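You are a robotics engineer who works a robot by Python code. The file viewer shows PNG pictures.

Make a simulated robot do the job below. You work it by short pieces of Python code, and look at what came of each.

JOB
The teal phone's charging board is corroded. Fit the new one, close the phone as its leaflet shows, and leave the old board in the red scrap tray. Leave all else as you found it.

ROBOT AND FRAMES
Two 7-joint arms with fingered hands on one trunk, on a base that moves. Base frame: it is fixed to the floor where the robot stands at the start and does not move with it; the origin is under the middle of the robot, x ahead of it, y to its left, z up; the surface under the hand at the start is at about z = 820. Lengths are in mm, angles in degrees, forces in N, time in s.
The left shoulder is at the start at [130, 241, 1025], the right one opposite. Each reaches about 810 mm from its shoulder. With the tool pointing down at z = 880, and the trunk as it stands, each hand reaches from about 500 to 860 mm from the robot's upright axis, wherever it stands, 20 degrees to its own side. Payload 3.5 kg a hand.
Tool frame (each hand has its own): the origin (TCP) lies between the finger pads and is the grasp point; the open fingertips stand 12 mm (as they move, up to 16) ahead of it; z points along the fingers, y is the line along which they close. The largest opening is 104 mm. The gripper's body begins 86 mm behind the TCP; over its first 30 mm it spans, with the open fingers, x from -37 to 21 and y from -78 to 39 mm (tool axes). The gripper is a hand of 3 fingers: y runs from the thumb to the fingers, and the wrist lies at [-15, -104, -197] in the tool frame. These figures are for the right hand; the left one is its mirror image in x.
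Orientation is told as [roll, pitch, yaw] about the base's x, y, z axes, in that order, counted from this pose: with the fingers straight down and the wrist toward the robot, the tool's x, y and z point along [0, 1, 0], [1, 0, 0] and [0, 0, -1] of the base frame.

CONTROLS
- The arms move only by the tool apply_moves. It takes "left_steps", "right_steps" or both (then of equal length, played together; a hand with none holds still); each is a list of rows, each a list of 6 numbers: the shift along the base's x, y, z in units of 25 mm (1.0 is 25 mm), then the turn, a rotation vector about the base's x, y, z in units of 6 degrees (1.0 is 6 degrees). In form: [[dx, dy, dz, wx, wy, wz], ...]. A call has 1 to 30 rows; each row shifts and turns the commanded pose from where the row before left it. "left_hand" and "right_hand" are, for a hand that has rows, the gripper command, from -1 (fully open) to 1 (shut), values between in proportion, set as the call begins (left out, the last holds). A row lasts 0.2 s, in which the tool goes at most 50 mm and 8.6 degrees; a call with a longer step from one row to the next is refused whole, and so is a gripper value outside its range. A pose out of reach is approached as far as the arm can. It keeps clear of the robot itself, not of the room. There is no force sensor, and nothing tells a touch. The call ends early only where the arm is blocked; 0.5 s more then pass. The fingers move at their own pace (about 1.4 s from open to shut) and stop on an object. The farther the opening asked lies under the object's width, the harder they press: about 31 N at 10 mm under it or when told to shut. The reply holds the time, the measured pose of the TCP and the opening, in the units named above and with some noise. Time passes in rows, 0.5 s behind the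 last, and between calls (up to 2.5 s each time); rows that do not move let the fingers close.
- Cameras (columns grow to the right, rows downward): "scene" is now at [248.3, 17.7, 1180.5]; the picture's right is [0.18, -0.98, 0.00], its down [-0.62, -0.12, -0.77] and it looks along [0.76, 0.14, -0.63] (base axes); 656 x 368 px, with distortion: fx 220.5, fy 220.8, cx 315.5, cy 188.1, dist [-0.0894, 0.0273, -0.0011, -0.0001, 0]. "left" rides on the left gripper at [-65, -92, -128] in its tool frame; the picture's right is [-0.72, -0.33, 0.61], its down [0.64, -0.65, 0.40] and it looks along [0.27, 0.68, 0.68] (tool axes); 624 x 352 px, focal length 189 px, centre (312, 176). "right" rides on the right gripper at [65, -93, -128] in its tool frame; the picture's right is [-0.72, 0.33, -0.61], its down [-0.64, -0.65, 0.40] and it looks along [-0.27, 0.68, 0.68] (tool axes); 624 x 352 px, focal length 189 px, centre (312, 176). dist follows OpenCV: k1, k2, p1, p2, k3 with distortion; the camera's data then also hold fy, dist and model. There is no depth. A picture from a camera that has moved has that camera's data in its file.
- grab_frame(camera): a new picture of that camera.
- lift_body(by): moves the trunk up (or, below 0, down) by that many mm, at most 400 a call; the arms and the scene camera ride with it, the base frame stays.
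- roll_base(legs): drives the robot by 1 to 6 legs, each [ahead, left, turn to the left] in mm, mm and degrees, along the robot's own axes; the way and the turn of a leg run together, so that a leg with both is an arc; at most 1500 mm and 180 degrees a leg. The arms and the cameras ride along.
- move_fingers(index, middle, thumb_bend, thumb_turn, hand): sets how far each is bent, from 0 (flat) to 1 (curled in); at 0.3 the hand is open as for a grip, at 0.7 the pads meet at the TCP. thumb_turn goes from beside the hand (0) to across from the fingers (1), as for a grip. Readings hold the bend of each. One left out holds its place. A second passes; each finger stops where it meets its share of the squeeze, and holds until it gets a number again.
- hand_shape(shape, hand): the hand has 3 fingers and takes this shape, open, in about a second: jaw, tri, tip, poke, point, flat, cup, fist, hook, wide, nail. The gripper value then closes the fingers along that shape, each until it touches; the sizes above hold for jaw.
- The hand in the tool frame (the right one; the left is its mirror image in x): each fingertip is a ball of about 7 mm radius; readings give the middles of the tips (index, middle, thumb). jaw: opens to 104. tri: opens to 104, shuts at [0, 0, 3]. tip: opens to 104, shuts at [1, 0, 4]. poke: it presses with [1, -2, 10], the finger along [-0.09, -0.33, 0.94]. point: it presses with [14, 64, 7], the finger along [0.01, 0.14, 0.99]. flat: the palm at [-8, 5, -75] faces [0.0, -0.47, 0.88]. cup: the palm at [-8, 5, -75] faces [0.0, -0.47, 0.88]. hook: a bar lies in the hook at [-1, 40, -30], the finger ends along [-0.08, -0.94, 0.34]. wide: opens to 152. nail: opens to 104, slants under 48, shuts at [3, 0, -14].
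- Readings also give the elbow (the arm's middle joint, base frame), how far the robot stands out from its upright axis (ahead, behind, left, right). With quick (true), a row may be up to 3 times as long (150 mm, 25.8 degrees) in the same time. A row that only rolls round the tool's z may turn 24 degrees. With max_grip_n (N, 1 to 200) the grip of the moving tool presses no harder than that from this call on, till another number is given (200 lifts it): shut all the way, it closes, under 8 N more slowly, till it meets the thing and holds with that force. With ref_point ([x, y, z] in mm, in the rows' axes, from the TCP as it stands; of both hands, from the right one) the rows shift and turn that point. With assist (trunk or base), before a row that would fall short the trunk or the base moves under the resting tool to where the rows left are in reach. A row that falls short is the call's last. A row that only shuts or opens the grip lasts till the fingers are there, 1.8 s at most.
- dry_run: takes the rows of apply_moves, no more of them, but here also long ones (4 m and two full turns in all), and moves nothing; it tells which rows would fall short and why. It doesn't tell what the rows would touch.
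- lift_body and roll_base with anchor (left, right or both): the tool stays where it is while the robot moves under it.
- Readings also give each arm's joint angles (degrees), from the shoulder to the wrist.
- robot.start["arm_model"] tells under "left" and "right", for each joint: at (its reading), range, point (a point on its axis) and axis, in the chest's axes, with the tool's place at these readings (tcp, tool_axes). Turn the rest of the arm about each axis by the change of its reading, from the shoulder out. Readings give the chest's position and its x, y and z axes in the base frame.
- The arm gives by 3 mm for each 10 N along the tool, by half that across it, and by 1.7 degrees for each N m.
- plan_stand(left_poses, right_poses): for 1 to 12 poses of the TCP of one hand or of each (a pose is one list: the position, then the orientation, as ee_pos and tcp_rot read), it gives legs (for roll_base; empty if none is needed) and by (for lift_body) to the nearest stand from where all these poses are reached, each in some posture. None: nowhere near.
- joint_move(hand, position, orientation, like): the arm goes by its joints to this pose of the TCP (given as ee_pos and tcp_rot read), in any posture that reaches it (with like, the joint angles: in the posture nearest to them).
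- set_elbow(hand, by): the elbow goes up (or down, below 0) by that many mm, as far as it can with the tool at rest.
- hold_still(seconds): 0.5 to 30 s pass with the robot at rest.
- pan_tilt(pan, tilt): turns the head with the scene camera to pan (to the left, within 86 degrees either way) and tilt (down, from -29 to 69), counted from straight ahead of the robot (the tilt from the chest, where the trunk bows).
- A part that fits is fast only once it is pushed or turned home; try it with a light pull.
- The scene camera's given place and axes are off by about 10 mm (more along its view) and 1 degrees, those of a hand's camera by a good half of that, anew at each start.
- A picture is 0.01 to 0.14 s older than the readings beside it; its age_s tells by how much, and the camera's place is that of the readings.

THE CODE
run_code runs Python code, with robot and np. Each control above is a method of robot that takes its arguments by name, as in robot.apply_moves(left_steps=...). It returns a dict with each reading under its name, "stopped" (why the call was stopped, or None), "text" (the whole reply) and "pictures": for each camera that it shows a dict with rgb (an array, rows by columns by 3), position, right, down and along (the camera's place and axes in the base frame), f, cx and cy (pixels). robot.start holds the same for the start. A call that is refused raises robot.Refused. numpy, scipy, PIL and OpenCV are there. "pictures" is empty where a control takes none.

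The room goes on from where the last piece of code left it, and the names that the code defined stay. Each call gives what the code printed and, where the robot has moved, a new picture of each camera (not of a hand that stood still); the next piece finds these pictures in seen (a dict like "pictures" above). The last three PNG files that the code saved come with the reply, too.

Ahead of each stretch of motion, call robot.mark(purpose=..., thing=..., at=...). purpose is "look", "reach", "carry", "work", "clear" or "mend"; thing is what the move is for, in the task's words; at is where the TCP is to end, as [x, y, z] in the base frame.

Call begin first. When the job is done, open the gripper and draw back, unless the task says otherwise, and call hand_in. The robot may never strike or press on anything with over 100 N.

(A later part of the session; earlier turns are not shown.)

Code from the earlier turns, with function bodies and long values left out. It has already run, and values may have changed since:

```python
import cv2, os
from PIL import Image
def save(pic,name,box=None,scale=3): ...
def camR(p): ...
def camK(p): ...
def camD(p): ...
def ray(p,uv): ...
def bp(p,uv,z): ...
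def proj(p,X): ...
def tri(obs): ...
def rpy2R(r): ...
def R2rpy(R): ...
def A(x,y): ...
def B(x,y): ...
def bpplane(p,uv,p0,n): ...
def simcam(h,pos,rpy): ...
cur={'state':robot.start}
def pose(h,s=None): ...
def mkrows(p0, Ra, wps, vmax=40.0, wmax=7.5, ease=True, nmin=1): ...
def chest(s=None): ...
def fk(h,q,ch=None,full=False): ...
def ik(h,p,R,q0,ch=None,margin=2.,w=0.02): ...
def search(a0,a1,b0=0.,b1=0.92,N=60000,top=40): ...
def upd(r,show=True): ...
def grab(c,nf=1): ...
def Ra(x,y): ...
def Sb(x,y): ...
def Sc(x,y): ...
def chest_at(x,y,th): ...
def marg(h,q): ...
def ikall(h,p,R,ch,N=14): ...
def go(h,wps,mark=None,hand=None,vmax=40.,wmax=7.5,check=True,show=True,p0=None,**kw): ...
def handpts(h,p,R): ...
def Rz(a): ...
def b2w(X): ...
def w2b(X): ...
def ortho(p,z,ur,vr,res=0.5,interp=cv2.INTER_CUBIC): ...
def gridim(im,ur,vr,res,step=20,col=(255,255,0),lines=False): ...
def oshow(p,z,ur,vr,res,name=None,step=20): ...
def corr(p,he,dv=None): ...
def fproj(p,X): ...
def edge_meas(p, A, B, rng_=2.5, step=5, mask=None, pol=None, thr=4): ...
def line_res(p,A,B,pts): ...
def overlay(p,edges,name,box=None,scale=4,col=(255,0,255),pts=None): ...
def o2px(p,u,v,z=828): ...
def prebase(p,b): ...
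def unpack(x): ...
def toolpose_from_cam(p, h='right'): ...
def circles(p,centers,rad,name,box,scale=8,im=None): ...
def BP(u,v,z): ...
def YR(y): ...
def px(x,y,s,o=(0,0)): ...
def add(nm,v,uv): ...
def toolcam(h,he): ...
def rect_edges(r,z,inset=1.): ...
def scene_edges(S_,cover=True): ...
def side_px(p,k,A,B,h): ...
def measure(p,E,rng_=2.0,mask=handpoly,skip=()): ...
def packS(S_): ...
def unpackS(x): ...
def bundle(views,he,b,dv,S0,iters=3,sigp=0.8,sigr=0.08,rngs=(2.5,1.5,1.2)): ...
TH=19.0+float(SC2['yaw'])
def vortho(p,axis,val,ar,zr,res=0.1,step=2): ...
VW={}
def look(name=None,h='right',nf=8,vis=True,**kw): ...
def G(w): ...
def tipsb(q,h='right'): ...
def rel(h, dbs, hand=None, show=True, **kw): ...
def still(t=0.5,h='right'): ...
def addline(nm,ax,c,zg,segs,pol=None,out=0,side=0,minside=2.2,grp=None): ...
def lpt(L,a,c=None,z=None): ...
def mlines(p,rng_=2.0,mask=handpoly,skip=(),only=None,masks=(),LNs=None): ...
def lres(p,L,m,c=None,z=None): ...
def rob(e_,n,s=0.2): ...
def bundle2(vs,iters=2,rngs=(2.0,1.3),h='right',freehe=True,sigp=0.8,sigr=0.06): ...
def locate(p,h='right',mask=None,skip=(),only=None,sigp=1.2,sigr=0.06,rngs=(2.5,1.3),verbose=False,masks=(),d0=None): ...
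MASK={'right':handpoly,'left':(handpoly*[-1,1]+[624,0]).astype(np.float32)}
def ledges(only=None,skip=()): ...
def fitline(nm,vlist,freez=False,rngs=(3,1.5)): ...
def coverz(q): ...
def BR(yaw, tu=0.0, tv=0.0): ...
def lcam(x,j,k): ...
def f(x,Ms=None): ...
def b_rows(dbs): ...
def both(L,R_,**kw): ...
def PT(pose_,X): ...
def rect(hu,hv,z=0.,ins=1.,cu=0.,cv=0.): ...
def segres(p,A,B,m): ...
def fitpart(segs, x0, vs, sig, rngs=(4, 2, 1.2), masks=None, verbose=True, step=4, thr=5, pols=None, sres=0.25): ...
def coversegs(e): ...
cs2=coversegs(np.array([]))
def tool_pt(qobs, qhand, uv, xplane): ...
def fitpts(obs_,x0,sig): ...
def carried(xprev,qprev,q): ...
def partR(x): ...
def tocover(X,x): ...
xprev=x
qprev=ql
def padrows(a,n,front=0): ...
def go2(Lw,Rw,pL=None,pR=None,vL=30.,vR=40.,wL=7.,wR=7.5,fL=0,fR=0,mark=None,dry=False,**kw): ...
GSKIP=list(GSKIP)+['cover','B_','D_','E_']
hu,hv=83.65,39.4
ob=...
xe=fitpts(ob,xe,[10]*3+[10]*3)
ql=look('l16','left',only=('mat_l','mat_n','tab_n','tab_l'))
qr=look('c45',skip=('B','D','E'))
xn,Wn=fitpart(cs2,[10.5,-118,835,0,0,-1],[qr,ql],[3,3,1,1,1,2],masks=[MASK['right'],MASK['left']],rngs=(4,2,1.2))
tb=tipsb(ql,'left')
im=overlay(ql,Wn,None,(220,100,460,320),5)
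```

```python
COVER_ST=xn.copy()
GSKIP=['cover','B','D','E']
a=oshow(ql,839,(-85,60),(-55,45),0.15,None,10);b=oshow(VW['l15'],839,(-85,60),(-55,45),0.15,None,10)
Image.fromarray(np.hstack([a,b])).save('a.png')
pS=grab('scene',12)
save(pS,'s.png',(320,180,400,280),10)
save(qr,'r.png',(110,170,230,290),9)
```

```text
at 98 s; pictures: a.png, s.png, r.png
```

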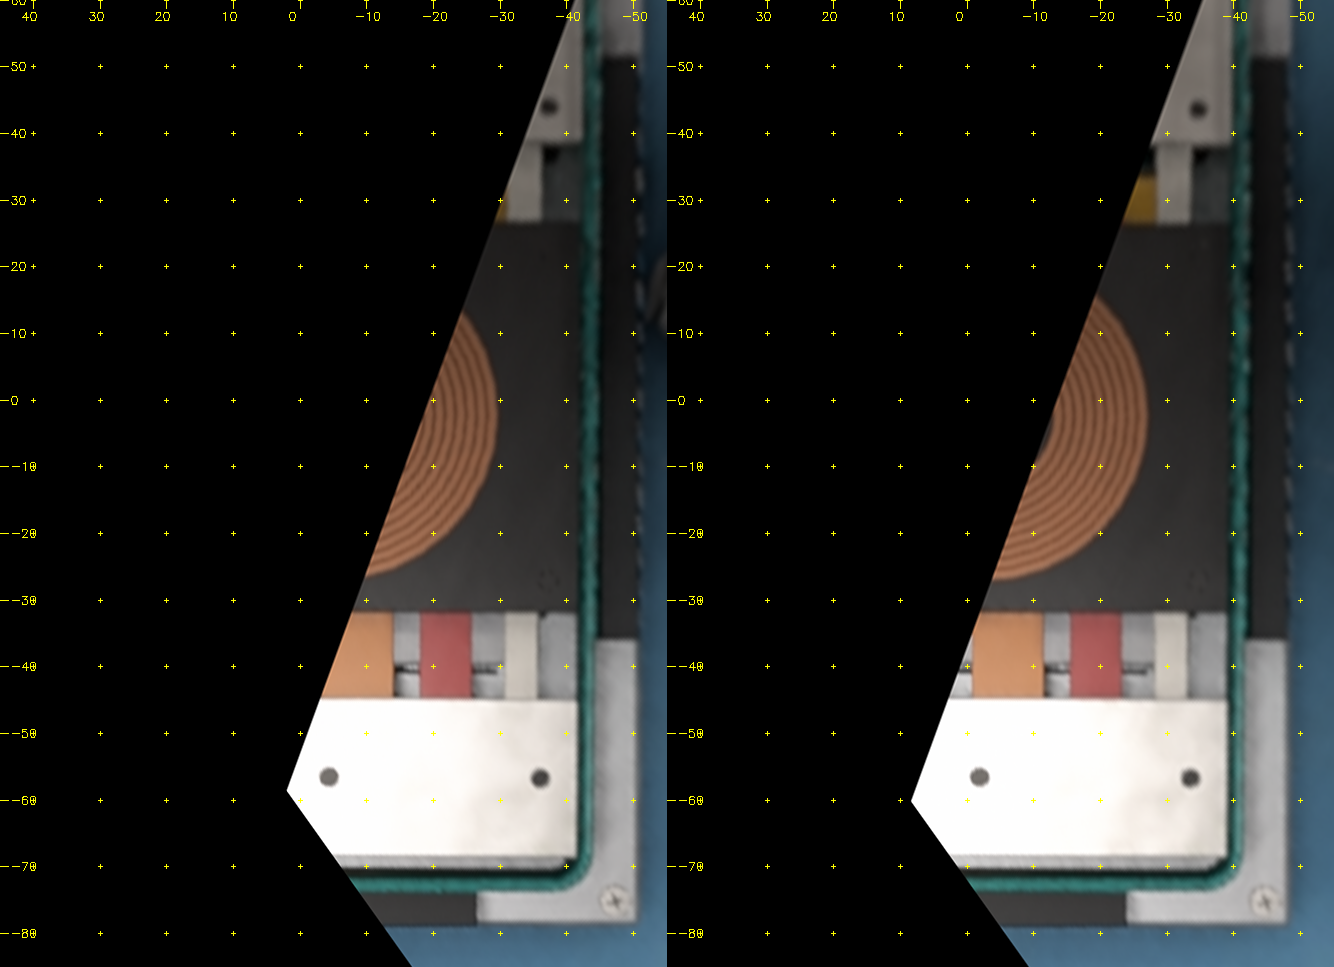

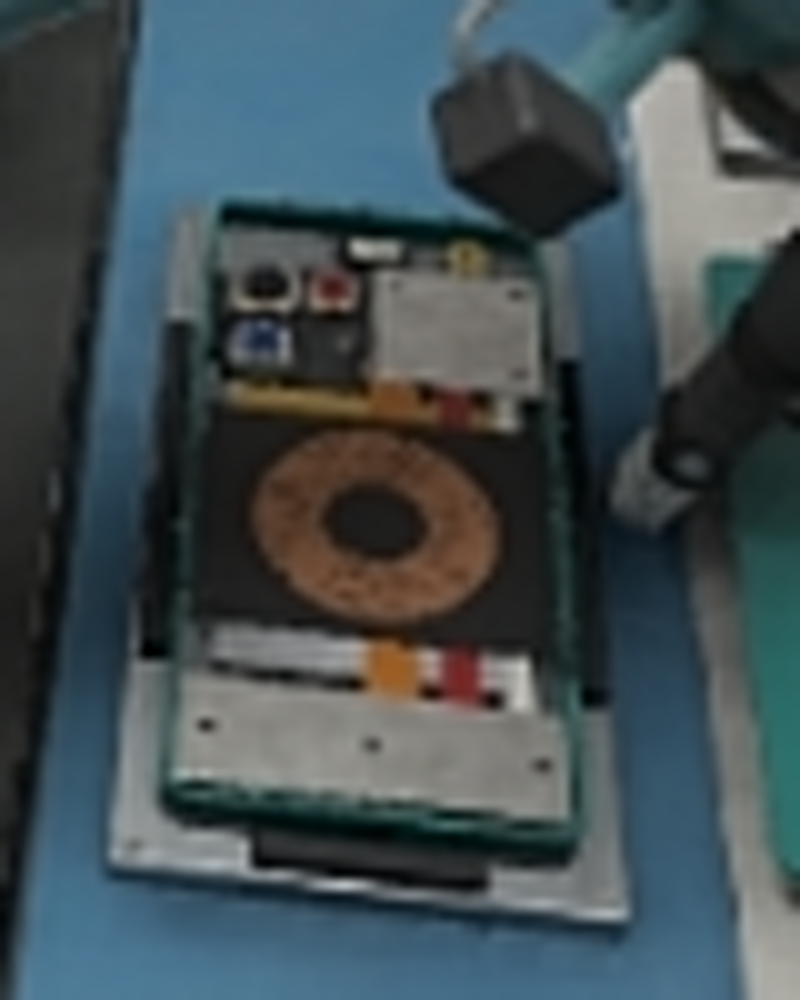

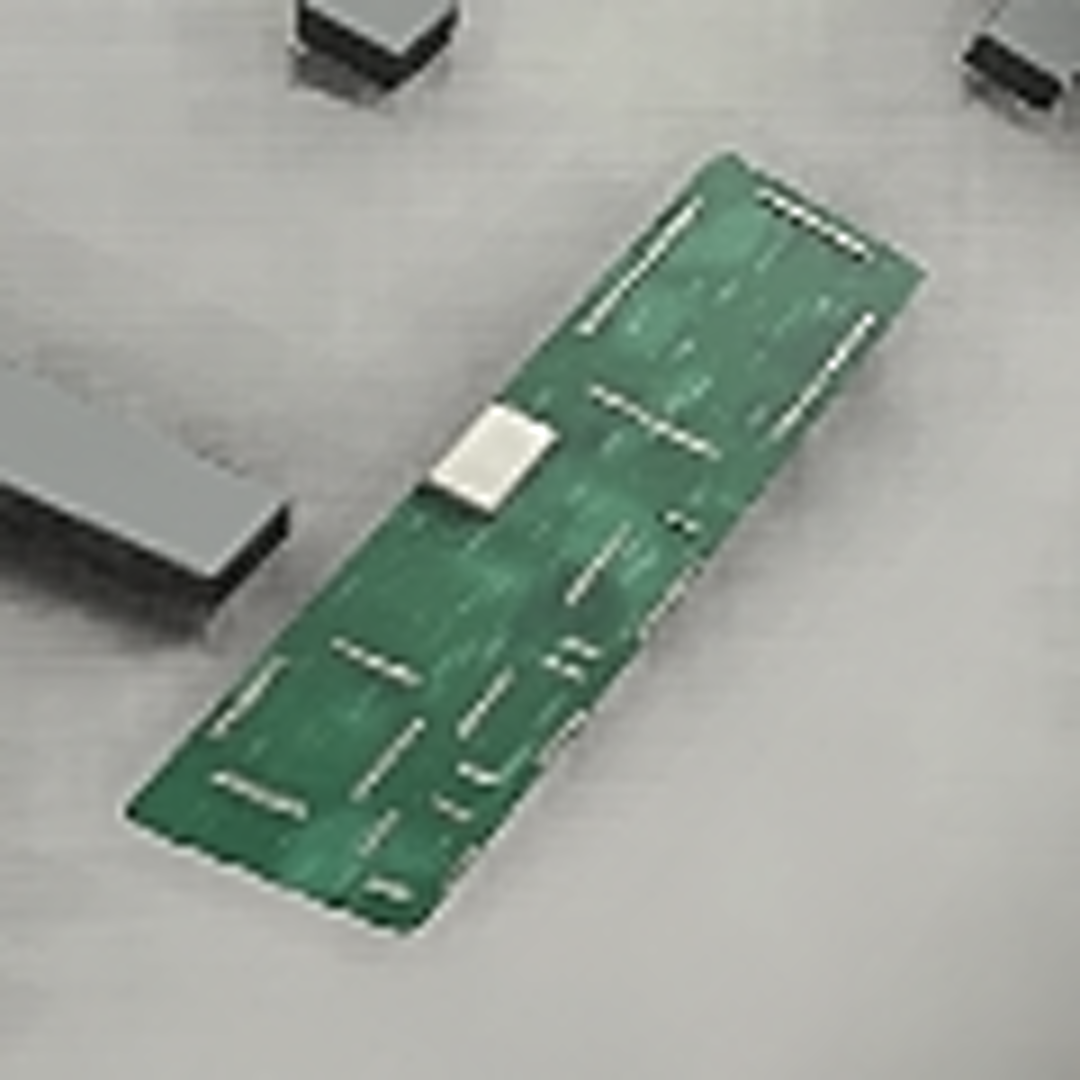

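```python
PTIP=np.array([-13.9,63.,0.1])
def tcp_for(tipw,R,tip): return np.array(tipw)-R@tip
ql=VW['l16']
for yaw,tv in [(-90,-15),(-75,-15),(-60,-15),(-90,-25)]:
    R=BR(yaw,0,tv)
    wps=[(BP(14,-112,875),YR(-93))]+[(tcp_for(BP(*t),R,PTIP),R) for t in [(-5,45,875),(-5,22,848),(-58,20,848),(40,33,848)]]
    rows=mkrows(ql['tcp'],ql['Rt'],wps,40,7.5)
    d=robot.dry_run(left_steps=rows);print(yaw,tv,len(rows),d['text'][:300])
qr=VW['c45']
for e in [(-56,-5,875,0),(-3,-5,850,0),(59,-22,850,0)]:
    wps=[(BP(-10,-90,905),YR(45)),(BP(*e[:3]),YR(e[3]))]
    rows=mkrows(qr['tcp'],qr['Rt'],wps,40,12)
    try:
        d=robot.dry_run(right_steps=rows);print(e,len(rows),d['text'][:300])
    except Exception as ex: print(ex)
```

```text
-90 -15 13 every row is in reach
left fingertips at the last pose, as now bent (base frame): [[683.0, 223.0, 843.0], [699.0, 230.0, 841.0], [653.0, 328.0, 813.0]]
-75 -15 13 every row is in reach
left fingertips at the last pose, as now bent (base frame): [[681.0, 224.0, 842.0], [694.0, 234.0, 839.0], [624.0, 317.0, 813.0]]
-60 -15 13 every row is in reach
left fingertips at the last pose, as now bent (base frame): [[679.0, 224.0, 841.0], [688.0, 238.0, 838.0], [598.0, 299.0, 815.0]]
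-90 -25 13 every row is in reach
left fingertips at the last pose, as now bent (base frame): [[684.0, 222.0, 842.0], [699.0, 228.0, 840.0], [656.0, 320.0, 794.0]]
(-56, -5, 875, 0) 10 every row is in reach
right fingertips at the last pose, as now bent (base frame): [[653.0, 171.0, 869.0], [659.0, 155.0, 868.0], [543.0, 126.0, 870.0]]
(-3, -5, 850, 0) 10 every row is in reach
right fingertips at the last pose, as now bent (base frame): [[703.0, 188.0, 844.0], [709.0, 172.0, 843.0], [593.0, 143.0, 845.0]]
(59, -22, 850, 0) 10 right hand would fall short: row 6, 7, 8, 9, 10 (row 6: the arm would meet the other arm; short by 3.0 mm and 1.0 degrees; the last pose is in reach with the trunk moved by 200.0 mm; with assist the robot looks for a place from which the rows are in reach)
right fingertips at the last pose, as now b
at 98 s; pictures: scene
```

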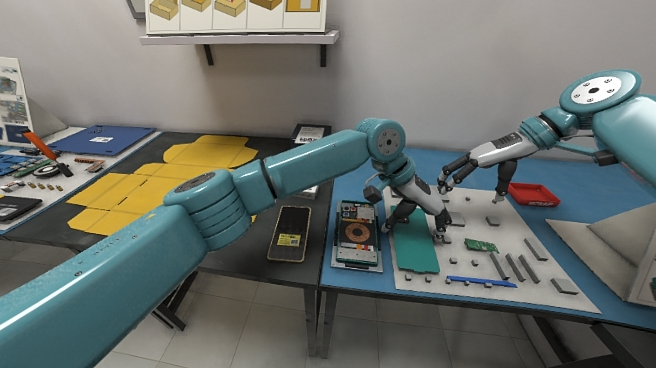

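```python
RLh=BR(-80,0,-12)
Lw=[(BP(14,-114,872),YR(-93)),(tcp_for(BP(-5,48,880),RLh,PTIP),RLh)]
Rw=[(BP(5,-70,895),YR(60))]
go2(Lw,Rw,(ql['tcp'],ql['Rt']),(qr['tcp'],qr['Rt']),vL=42,vR=40,fR=3,mark=('reach','bottom plate','right'))
robot.mark(purpose='reach',thing='phone (hold it down)',at=[float(a) for a in Lw[-1][0]])
upd(robot.hand_shape(shape='point',hand='left'),False)
print(cur['state']['left_fingertips'])
ql=look('l17','left',only=('mat_l','mat_n','tab_n','tab_l','plate_n','L1','L2'))
qr=look('c46',verbose=True)
save(ql,'l.png',None,2);save(qr,'r.png',None,2)
oshow(qr,839,(-85,105),(-55,45),0.15,'a.png',10);
```

```text
t 100.8 stopped None
  left [613.4, 274.5, 864.2] [-2.1, -11.8, -61.0] w 96.2 jaw q [85.6, 43.8, -58.6, 103.1, 99.8, -64.7, -26.0]
  right [677.7, 106.4, 891.0] [-0.1, 0.3, 79.7] w 102.0 jaw q [96.8, 38.4, -64.0, 104.8, 85.3, -74.0, 1.1]
[[-14.4, 64.0, 0.1], [9.2, -7.1, -54.0], [-17.8, 33.2, -28.4]]
look l17 tcp(b) [  0.01 108.92 866.01] rpy [ -2.14 -11.77 -80.23] | cam [ -1.12 110.51 865.23] | read [  0.02 110.47 864.2 ] d [ 1.44 -1.33  0.78  0.01 -0.01  0.1 ]
{'mat_l': (-0.02, 32), 'mat_n': (0.03, 21), 'tab_n': (0.09, 48), 'tab_l': (-0.15, 26), 'plate_r': (0.16, 10), 'plate_n': (0.06, 5), 'A_n': (-0.01, 11), 'L1_n': (-0.26, 2), 'L1_f': (-0.36, 1), 'L1_l': (-0.77, 2), 'L2_n': (0.32, 2), 'L2_f': (-0.88, 2), 'L2_r': (-0.0, 2)} sd [0.17 0.18 0.14]
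look c46 tcp(b) [  4.24 -68.27 891.56] rpy [-0.22  0.3  60.41] | cam [  4.9  -67.99 892.17] | read [  5.53 -69.4  891.2 ] d [-0.53 -0.32 -0.51 -0.06  0.02 -0.04]
at 102 s; pictures: scene, right, left, l.png, r.png, a.png
```

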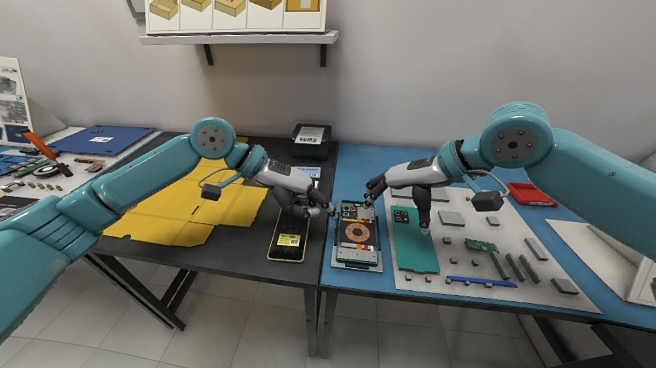

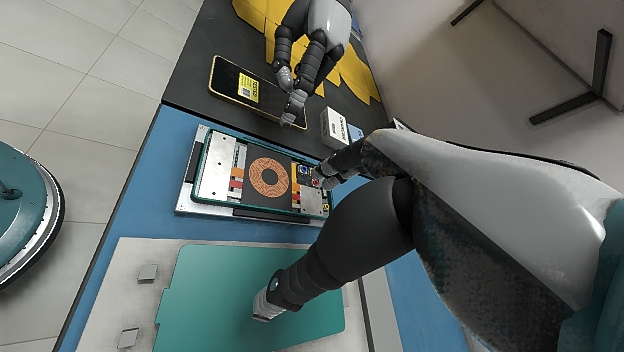

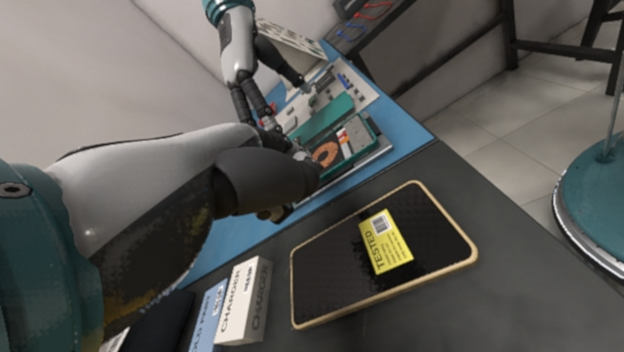

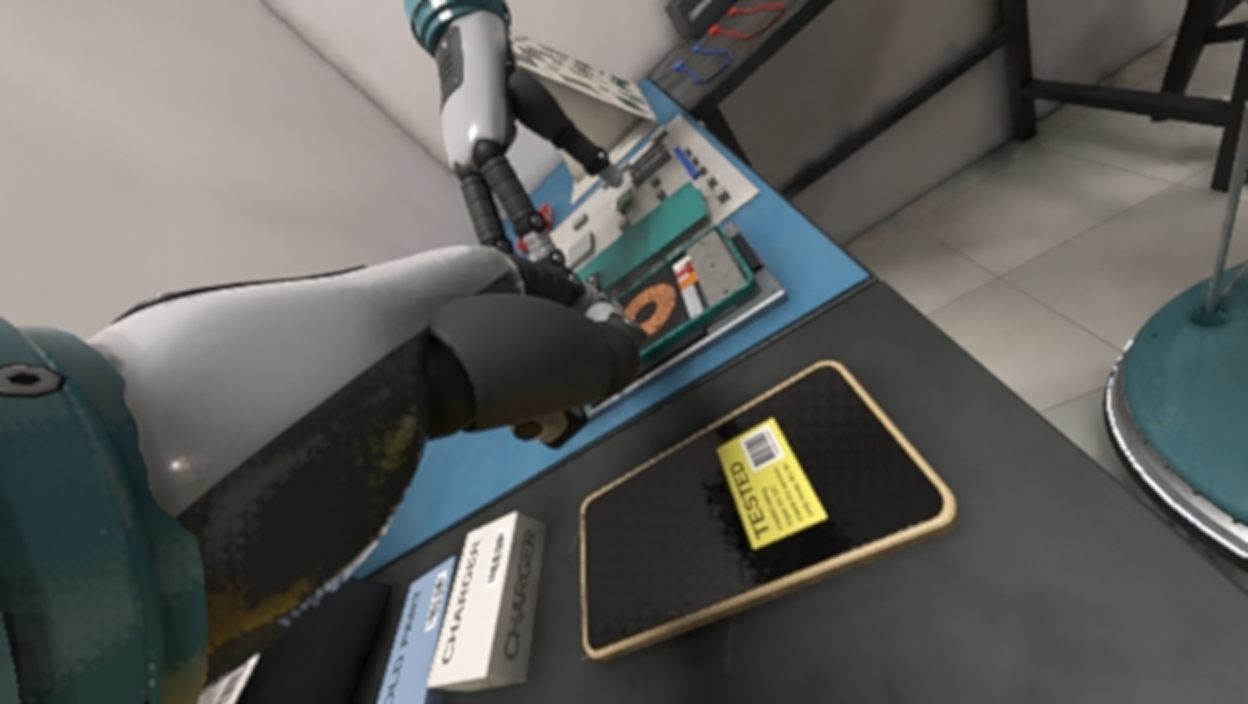

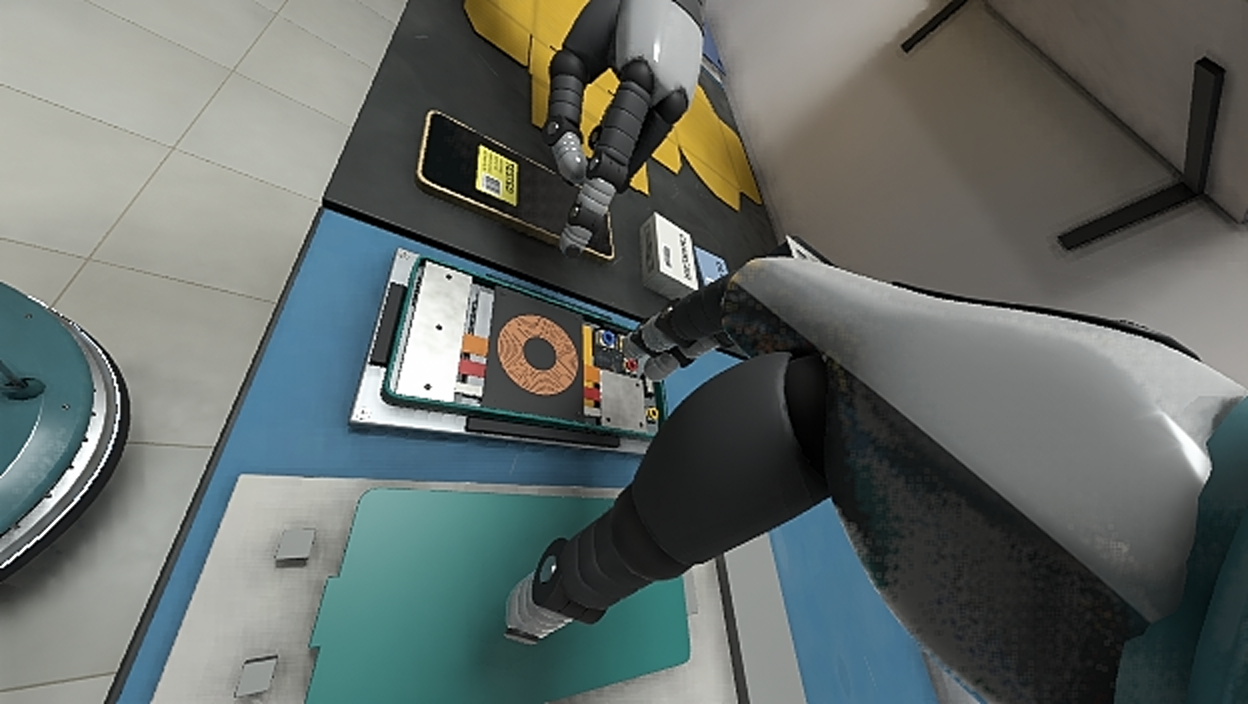

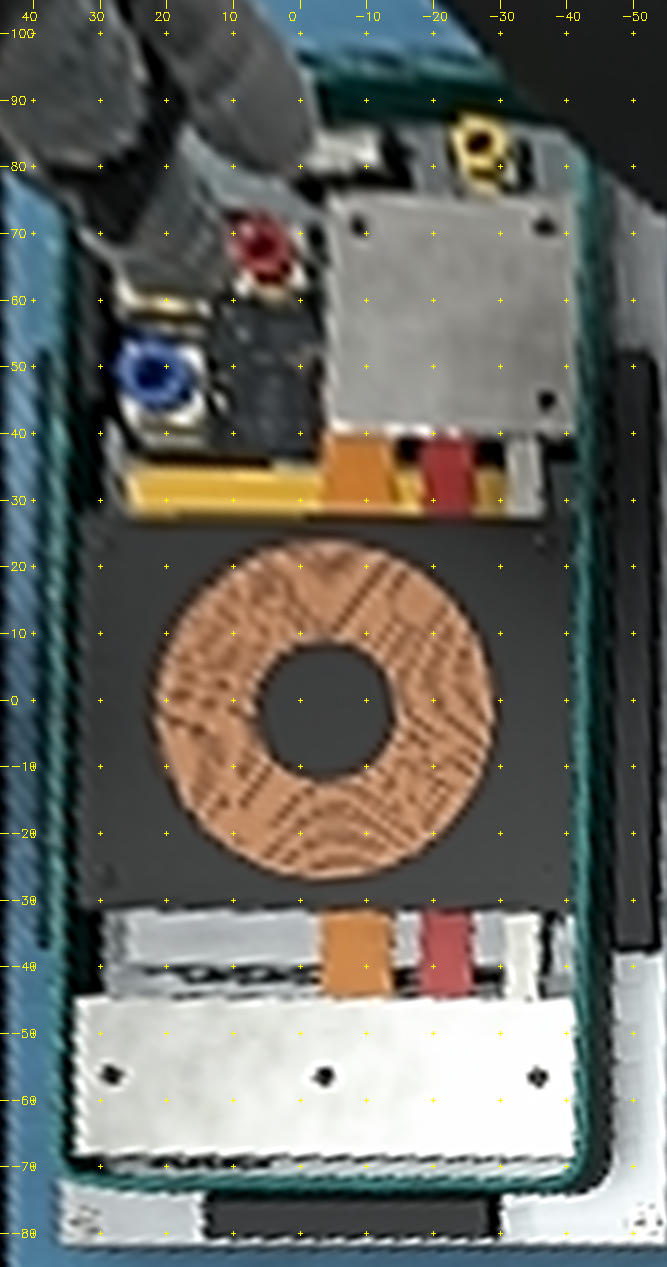

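```python
def orthof(p,z,ur,vr,res=0.25,blur=0):
    im=ortho(p,z,ur,vr,res).astype(np.float32)
    if blur: im=cv2.GaussianBlur(im,(0,0),blur/res)
    return im
def sweep(vs,ur,vr,zs=np.arange(832,844,0.1),blur=0.6,res=0.25,pr=True):
    sc=[]
    for z in zs:
        ims=[orthof(q,z,ur,vr,res,blur) for q in vs];ims=[(i-i.mean((0,1)))/(np.sqrt(((i-i.mean((0,1)))**2).sum())+1e-6) for i in ims]
        sc.append([ (ims[i]*ims[j]).sum() for i in range(len(vs)) for j in range(i)])
    sc=np.array(sc);k=sc.mean(1).argmax()
    if pr: print(ur,vr,'z',round(zs[k],2),'ncc',sc[k].round(2),'pairs',zs[sc.argmax(0)].round(1))
    return zs[k]
def blob(p,z,u,v,r=3.5,sign=-1,res=0.1):
    for it in range(3):
        im=orthof(p,z,(u-r,u+r),(v-r,v+r),res).mean(2);bg=np.median(im);w=np.clip(sign*(im-bg)-0.3*np.abs(im-bg).max(),0,None)
        n=im.shape[0];ii,jj=np.mgrid[:im.shape[0],:im.shape[1]]
        u=u+r-((w*ii).sum()/w.sum()+0.5)*res;v=v+r-((w*jj).sum()/w.sum()+0.5)*res
    return np.array([u,v,z])
def triblob(vs,z,u,v,**k):
    P_=[b2w(blob(q,z,u,v,**k)) for q in vs];A=np.zeros((3,3));b=np.zeros(3);ds=[]
    for q,X in zip(vs,P_):
        d=X-q['position'];d/=np.linalg.norm(d);M=np.eye(3)-np.outer(d,d);A+=M;b+=M@X;ds.append(M)
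    X=np.linalg.solve(A,b);print('tri',w2b(X),'res',[round(float(np.linalg.norm(M@(X-Y))),2) for M,Y in zip(ds,P_)]);return w2b(X)
vs=[VW[k] for k in ['c46','c43','c40','l16','l14']]
for v in (-35.8,-3.8): triblob(vs,839,-56.5,v)
triblob([VW[k] for k in ['c46','c43','c42','l14']],839,-56.5,28)
v2=[VW['c46'],VW['l16']]
sweep(v2,(-28,10),(-32,-22));sweep(v2,(-43,-33),(-38,-12));sweep(v2,(-36,-28),(-38,-12));sweep(v2,(40,48),(-41,-35));sweep(v2,(-48,-41),(-38,-12))
for k in ['c46','c43','c40','l16','l14']: print(k,w2b(VW[k]['position']))
```

```text
tri [-56.41 -35.85 839.  ] res [0.27, 0.25, 0.13, 0.42, 0.46]
tri [-56.26  -3.99 838.93] res [0.32, 0.18, 0.06, 0.49, 0.38]
tri [-56.03  27.97 838.93] res [0.37, 0.08, 0.35, 0.45]
(-28, 10) (-32, -22) z 840.4 ncc [0.91] pairs [840.4]
(-43, -33) (-38, -12) z 837.8 ncc [0.74] pairs [837.8]
(-36, -28) (-38, -12) z 841.0 ncc [0.89] pairs [841.]
(40, 48) (-41, -35) z 837.8 ncc [0.6] pairs [837.8]
(-48, -41) (-38, -12) z 838.0 ncc [0.87] pairs [838.]
c46 [ -87.18 -108.78 1017.45]
c43 [  56.18  -94.41 1027.17]
c40 [ 57.35 -90.6  987.18]
l16 [-41.76 -25.84 962.04]
l14 [-22.06  93.42 969.79]
at 102 s; pictures: none, as the robot has not moved
```

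```python
robot.mark(purpose='reach',thing='bottom plate',at=[float(a) for a in BP(-56.3,-4,862)])
upd(robot.hand_shape(shape='nail',hand='right'),False)
print(cur['state']['right_fingertips'],cur['state']['right_width'])
go('right',[(BP(-56.3,-4,862),YR(0))],hand=G(33),wmax=12,p0=(qr['tcp'],qr['Rt']),max_grip_n=5)
print(cur['state']['right_fingertips'],cur['state']['right_width'],cur['state']['right_bend'])
qr=look('c47',verbose=True)
ql=look('l18','left',only=('mat_l','mat_n','tab_n','tab_l','plate_n','L1','L2'))
save(qr,'r.png',(200,90,400,270),6);save(ql,'l.png',(310,60,430,170),10)
```

```text
[[-0.2, 58.2, 2.4], [-9.0, -3.3, -44.5], [0.2, -59.7, 1.9]] 103.6
Traceback (most recent call last):
  File "code96", line 4, in <module>
    go('right',[(BP(-56.3,-4,862),YR(0))],hand=G(33),wmax=12,p0=(qr['tcp'],qr['Rt']),max_grip_n=5)
    ~~^^^^^^^^^^^^^^^^^^^^^^^^^^^^^^^^^^^^^^^^^^^^^^^^^^^^^^^^^^^^^^^^^^^^^^^^^^^^^^^^^^^^^^^^^^^^
  File "code14", line 12, in go
    return upd(robot.apply_moves(**a,**kw),show)
               ~~~~~~~~~~~~~~~~~^^^^^^^^^^
Refused: row 2 steps farther than a row can; nothing moved
at 103 s; pictures: scene, left
```

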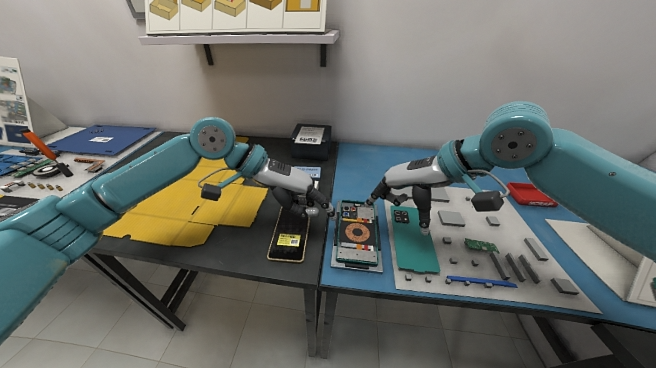

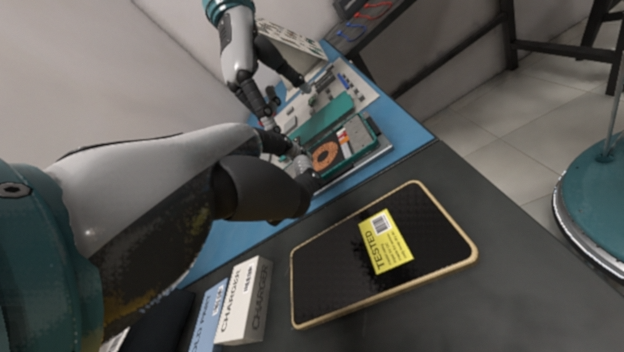

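```python
go('right',[(BP(-56.3,-4,862),YR(0))],hand=G(33),wmax=8,p0=(qr['tcp'],qr['Rt']),max_grip_n=5)
print(cur['state']['right_fingertips'],cur['state']['right_width'],cur['state']['right_bend'],cur['state']['left_fingertips'])
qr=look('c47',verbose=True)
ql=look('l18','left',only=('mat_l','mat_n','tab_n','tab_l','plate_n','L1','L2'))
save(qr,'r.png',(200,90,400,270),6);save(ql,'l.png',(310,60,430,170),10)
```

```text
t 105.5 stopped None
  left [613.6, 274.6, 863.8] [-2.1, -11.7, -61.0] w 96.1 point q [85.7, 43.7, -58.6, 103.1, 99.8, -64.8, -25.9]
  right [598.1, 147.4, 862.4] [0.4, -0.1, 19.1] w 33.1 nail q [101.9, 20.3, -78.1, 123.9, 52.9, -105.3, 92.1]
[[2.2, 24.0, -14.2], [-8.7, -4.0, -46.3], [1.8, -24.4, -15.5]] 33.1 [0.7, 0.93, 0.5, 1.0] [[-14.4, 62.7, 0.1], [8.5, -7.4, -56.7], [-17.0, 31.0, -27.0]]
{'mat_l': (-0.01, 4), 'mat_r': (-0.02, 4), 'mat_n': (-0.05, 6), 'tab_n': (-0.03, 25), 'tab_l': (-0.04, 36), 'plate_n': (0.1, 4), 'H_n': (0.21, 1), 'H_r': (-0.33, 1), 'H_l': (1.47, 1), 'J_n': (0.12, 1), 'J_f': (-0.1, 1), 'J_r': (-0.08, 1), 'J_l': (-0.0, 1), 'L1_n': (0.08, 1), 'L1_f': (-0.27, 1), 'L1_r': (0.75, 1), 'L1_l': (-0.04, 1), 'L2_n': (0.14, 1), 'L2_f': (-0.69, 1), 'L2_r': (0.33, 1), 'L2_l': (-0.07, 1)} sd [0.18 0.17 0.2 ]
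look c47 tcp(b) [-56.44  -4.89 862.04] rpy [ 0.33 -0.18 -0.21] | cam [-56.91  -3.88 862.16] | read [-56.45  -4.22 862.4 ] d [ 0.72 -0.74 -0.18 -0.03 -0.02  0.  ]
look l18 tcp(b) [  0.11 109.06 865.57] rpy [ -2.18 -11.74 -80.21] | cam [ -1.04 110.61 864.95] | read [  0.12 110.75 863.8 ] d [ 1.47 -1.3   0.64  0.02  0.    0.1 ]
at 105 s; pictures: scene, right, r.png, l.png
```

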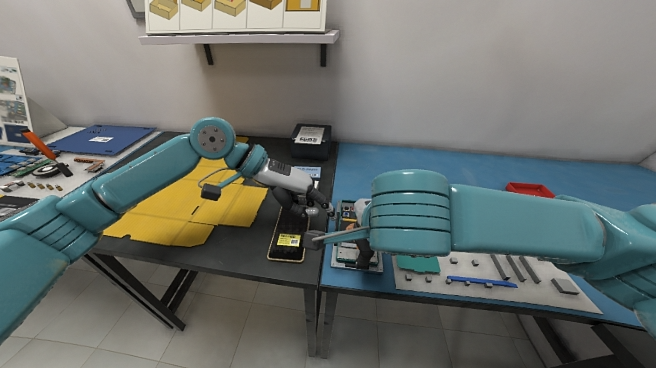

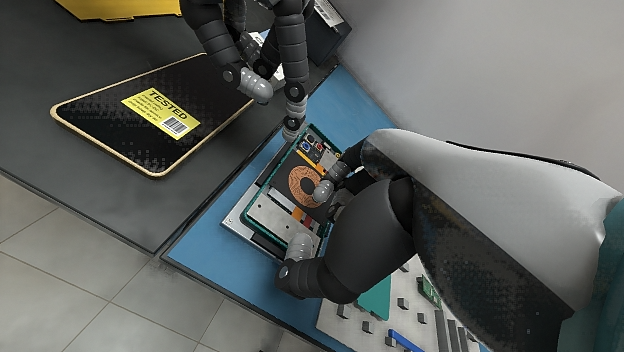

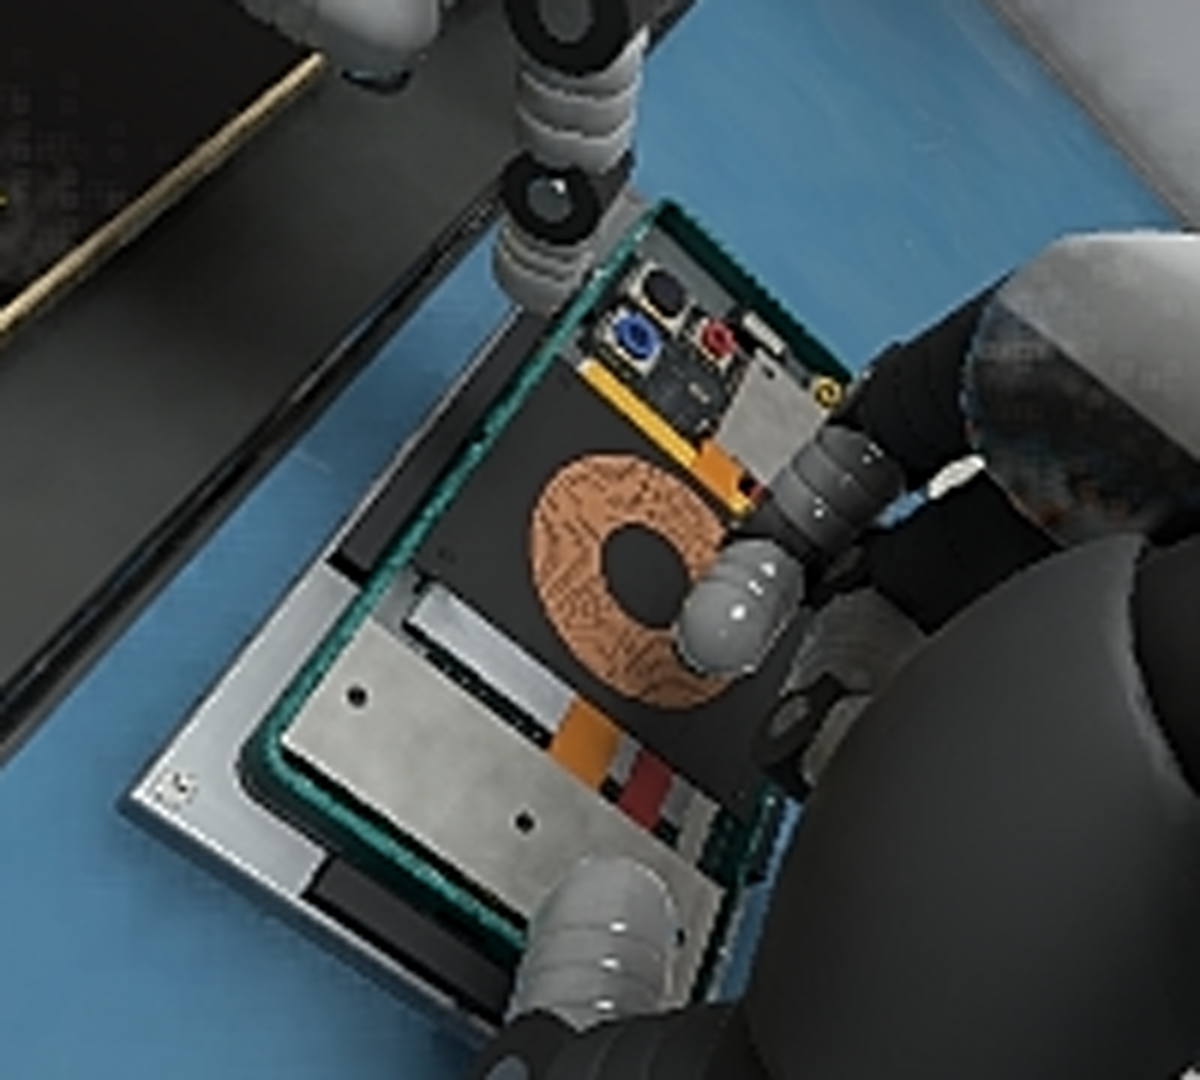

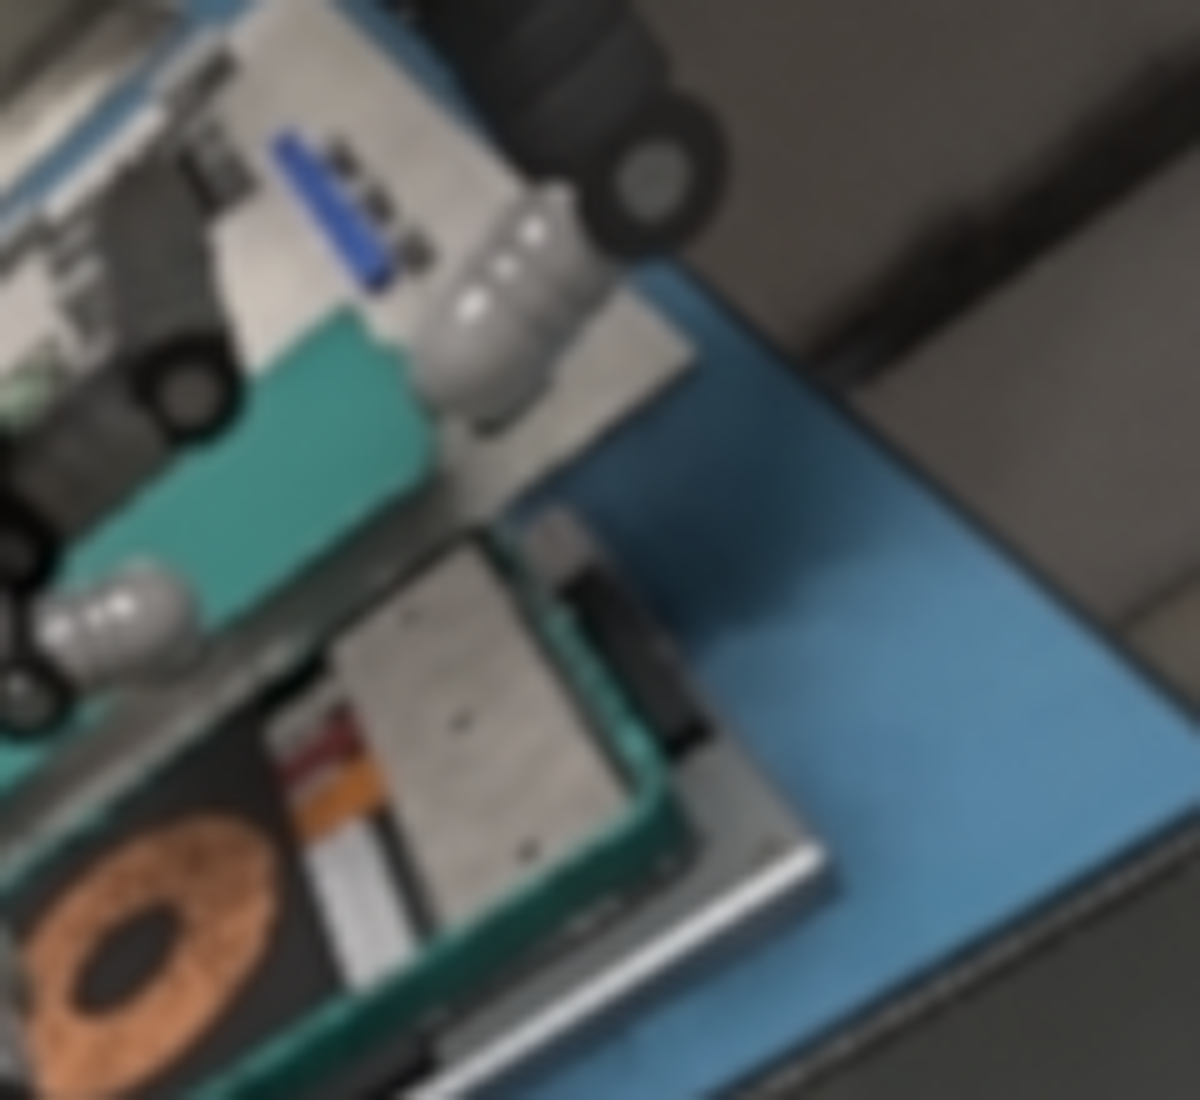

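```python
def gam(im,g=0.6): return (255*(np.clip(np.asarray(im,np.float32),0,255)/255)**g).astype(np.uint8)
def crop(q,box,s,g=0.6): return gam(overlay(q,[],None,box,s),g)
ims=[crop(VW['c44'],(245,280,295,330),12),crop(VW['c47'],(230,60,280,110),12)]
ims2=[crop(VW['c40'],(140,200,230,290),7)[:600,:600],crop(VW['c46'],(265,85,315,135),12)]
Image.fromarray(np.vstack([np.hstack(ims),np.hstack(ims2)])).save('a.png')
ql=look('l18','left',nf=30,only=('mat_l','mat_n','tab_n','tab_l','plate_n','L1','L2'))
tb=tipsb(qr);print(tb)
box=(305,65,395,140)
im=overlay(ql,[(b2w(t),b2w(t-[0,0,10])) for t in tb[[0,2]]]+[(b2w(t-[5,0,10]),b2w(t-[-5,0,10])) for t in tb[[0,2]]]+[(b2w(t-[0,5,10]),b2w(t-[0,-5,10])) for t in tb[[0,2]]],None,box,14)
im=circles(ql,b2w(tb[[0,2]]),7,None,box,14,gam(im,0.7));Image.fromarray(im).save('l.png')
box=(270,160,350,280)
circles(qr,b2w(tb[[0,2]]),7,'r.png',box,9,crop(qr,box,9,0.8));
```

```text
look l18 tcp(b) [  0.11 109.09 865.58] rpy [ -2.18 -11.74 -80.21] | cam [ -1.04 110.61 864.95] | read [  0.12 110.75 863.8 ] d [ 1.47 -1.28  0.66  0.02  0.    0.1 ]
[[-32.48  -2.86 876.32]
 [-60.62 -13.85 908.27]
 [-80.88  -3.1  877.47]]
at 105 s; pictures: a.png, l.png, r.png
```

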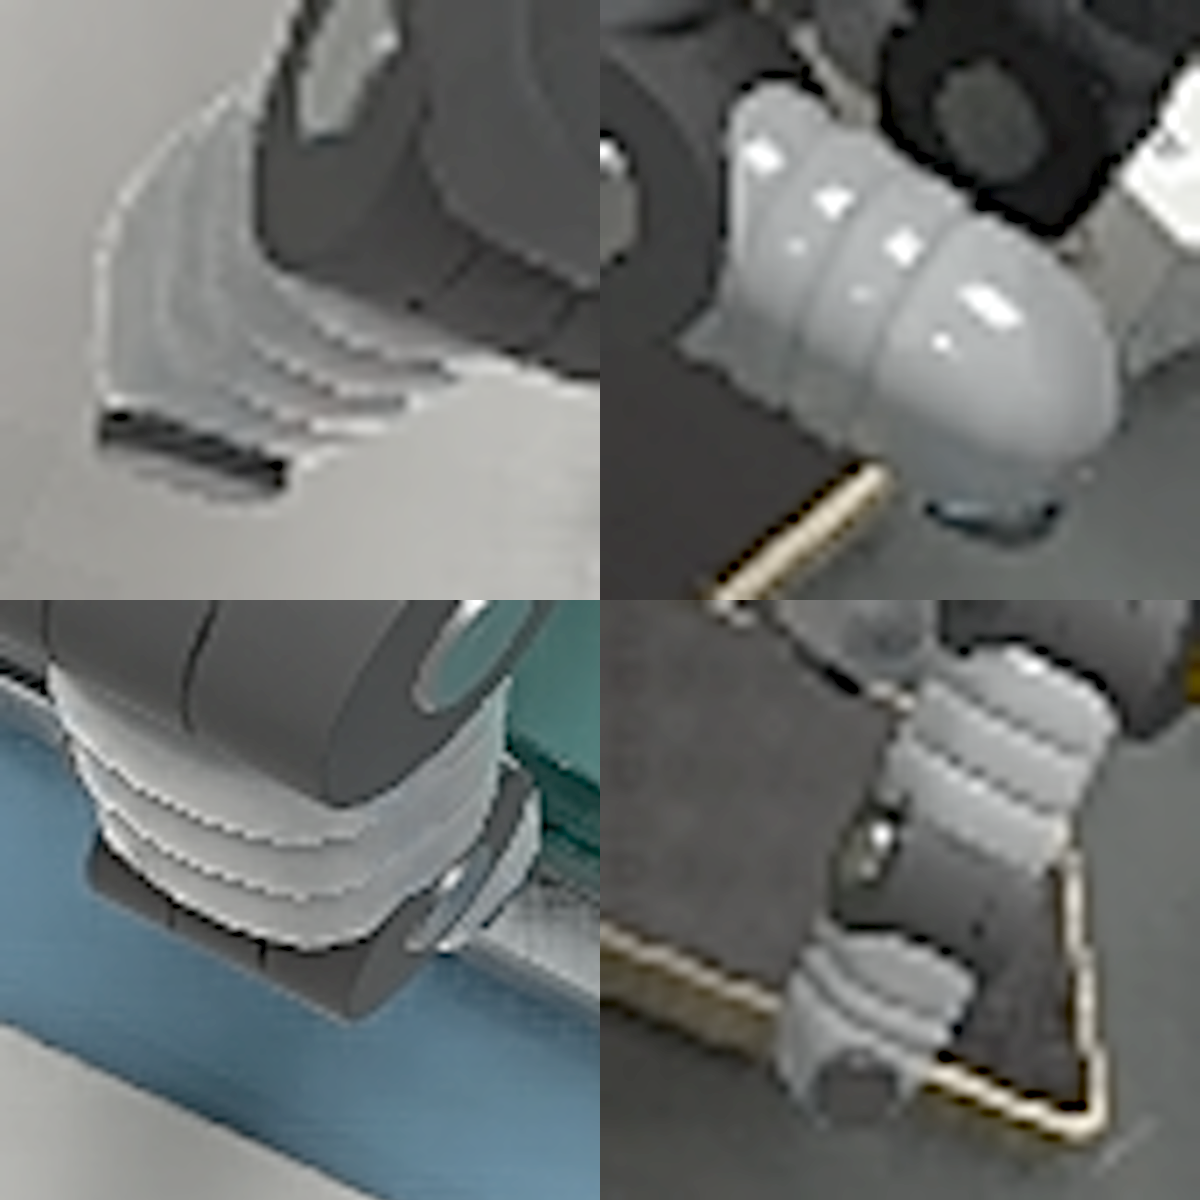

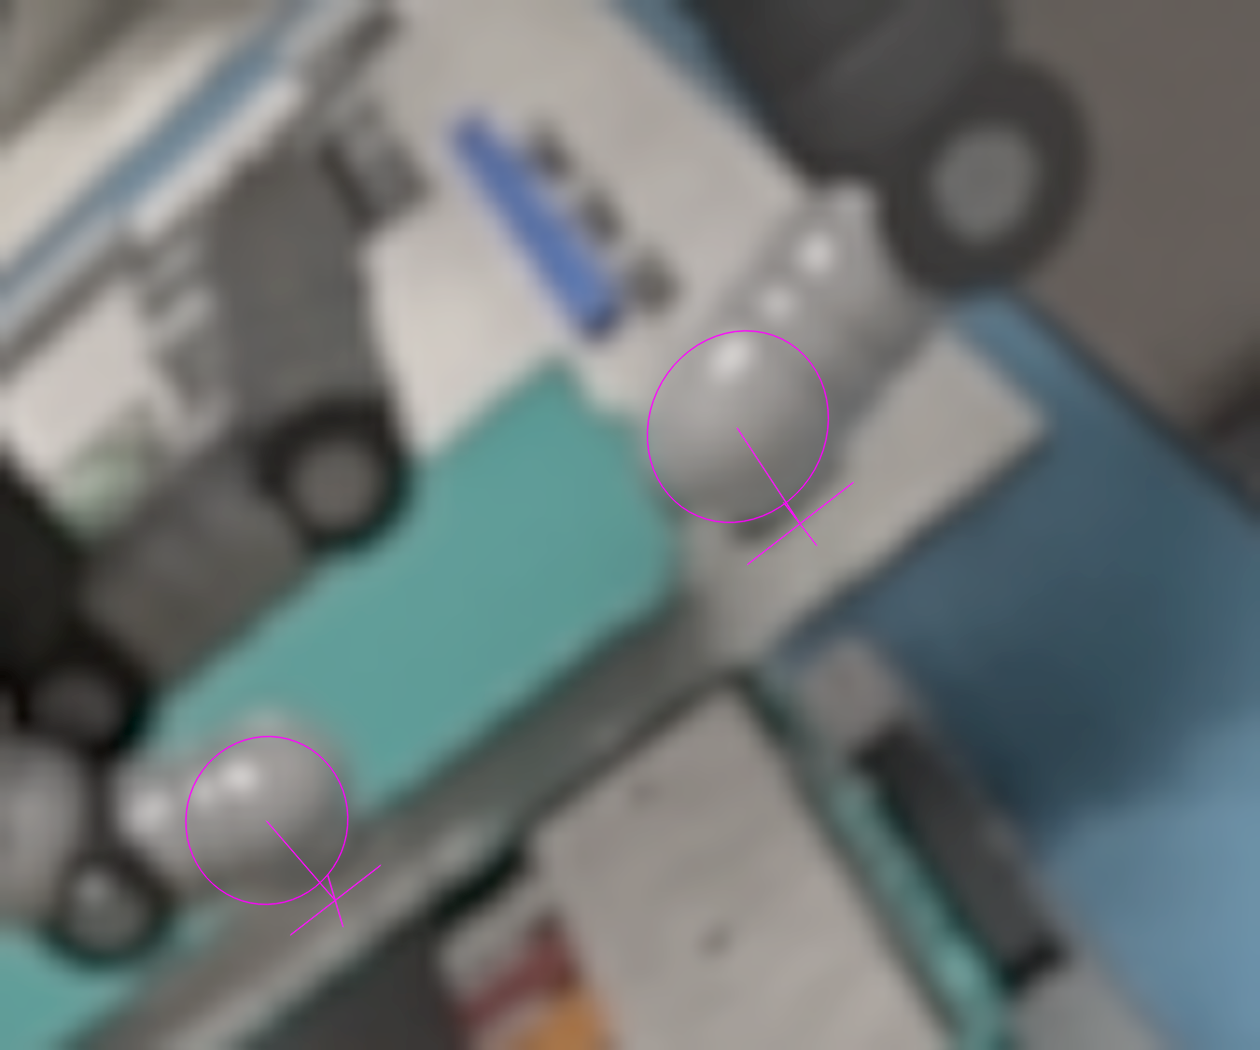

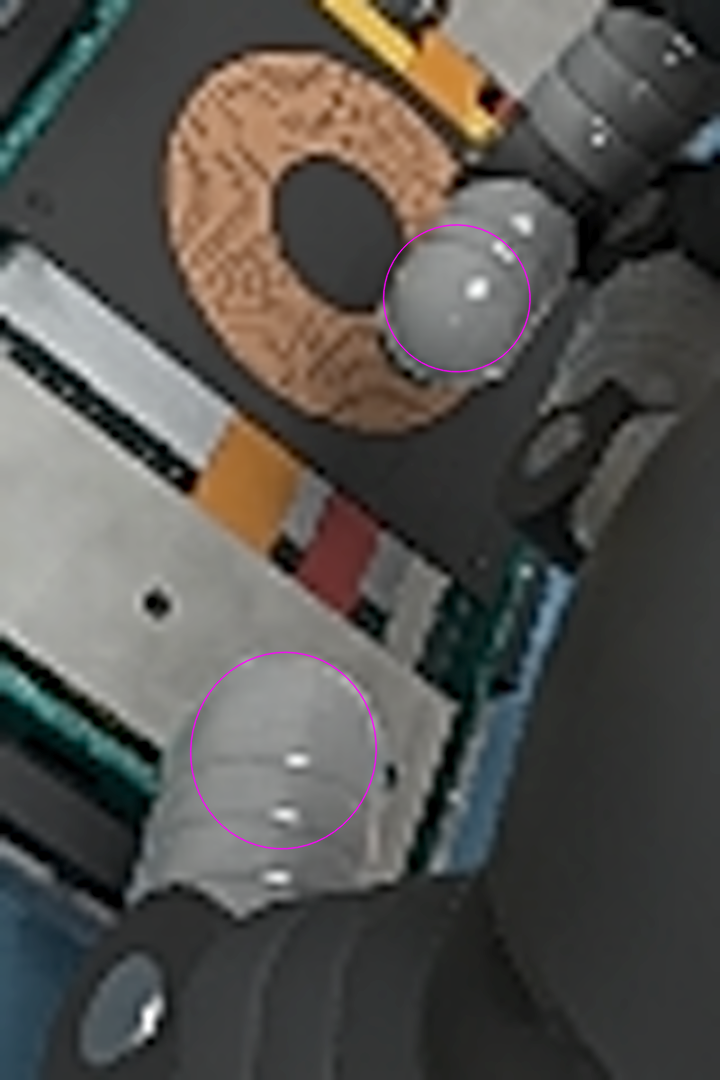

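```python
def tri2(obs_):
    A=np.zeros((3,3));b=np.zeros(3);L=[]
    for q,uv in obs_:
        d=camR(q)@np.array([(uv[0]-q['cx'])/q['f'],(uv[1]-q['cy'])/q['f'],1]);d/=np.linalg.norm(d);M=np.eye(3)-np.outer(d,d);A+=M;b+=M@q['position'];L.append((M,q['position']))
    X=np.linalg.solve(A,b);return w2b(X),[round(float(np.linalg.norm(M@(X-p))),2) for M,p in L]
def onplane(q,uv,ax,val):
    d=Rz(-TH)@camR(q)@np.array([(uv[0]-q['cx'])/q['f'],(uv[1]-q['cy'])/q['f'],1]);c=w2b(q['position']);return c+d*(val-c[ax])/d[ax]
print('thumb joint cap',tri2([(ql,px(985,180,14,(305,65))),(qr,px(125,1008,9,(270,160)))]))
for v in (-8,-3,1,2): print(v,'nail',onplane(ql,px(745,537,14,(305,65)),1,v),onplane(ql,px(838,478,14,(305,65)),1,v))
print('index DIP cap',onplane(ql,px(105,905,14,(305,65)),1,5),'PIP',onplane(ql,px(85,705,14,(305,65)),1,5))
print('thumb ball',tri2([(ql,px(735,425,14,(305,65))),(qr,px(286,750,9,(270,160)))]))
print('index ball',tri2([(ql,px(270,815,14,(305,65))),(qr,px(462,302,9,(270,160)))]))
print(w2b(ql['position']),w2b(qr['position']))
a=vortho(ql,'v',-3,(-120,0),(855,905),0.1);Image.fromarray(a).save('a.png')
```

```text
thumb joint cap (array([-103.99,    3.22,  883.12]), [0.24, 0.24])
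-8 nail [-76.96  -8.   867.16] [-85.35  -8.   866.19]
-3 nail [-76.9   -3.   869.54] [-85.1  -3.  868.6]
1 nail [-76.85   1.   871.45] [-84.9    1.   870.52]
2 nail [-76.84   2.   871.93] [-84.85   2.   871.  ]
index DIP cap [-19.08   5.   882.98] PIP [-29.1    5.   897.48]
thumb ball (array([-80.9 ,  -3.31, 877.61]), [0.03, 0.03])
index ball (array([-32.8 ,  -3.45, 876.42]), [0.21, 0.21])
[-74.44 211.09 971.68] [-137.64   53.7   987.82]
at 105 s; pictures: a.png
```

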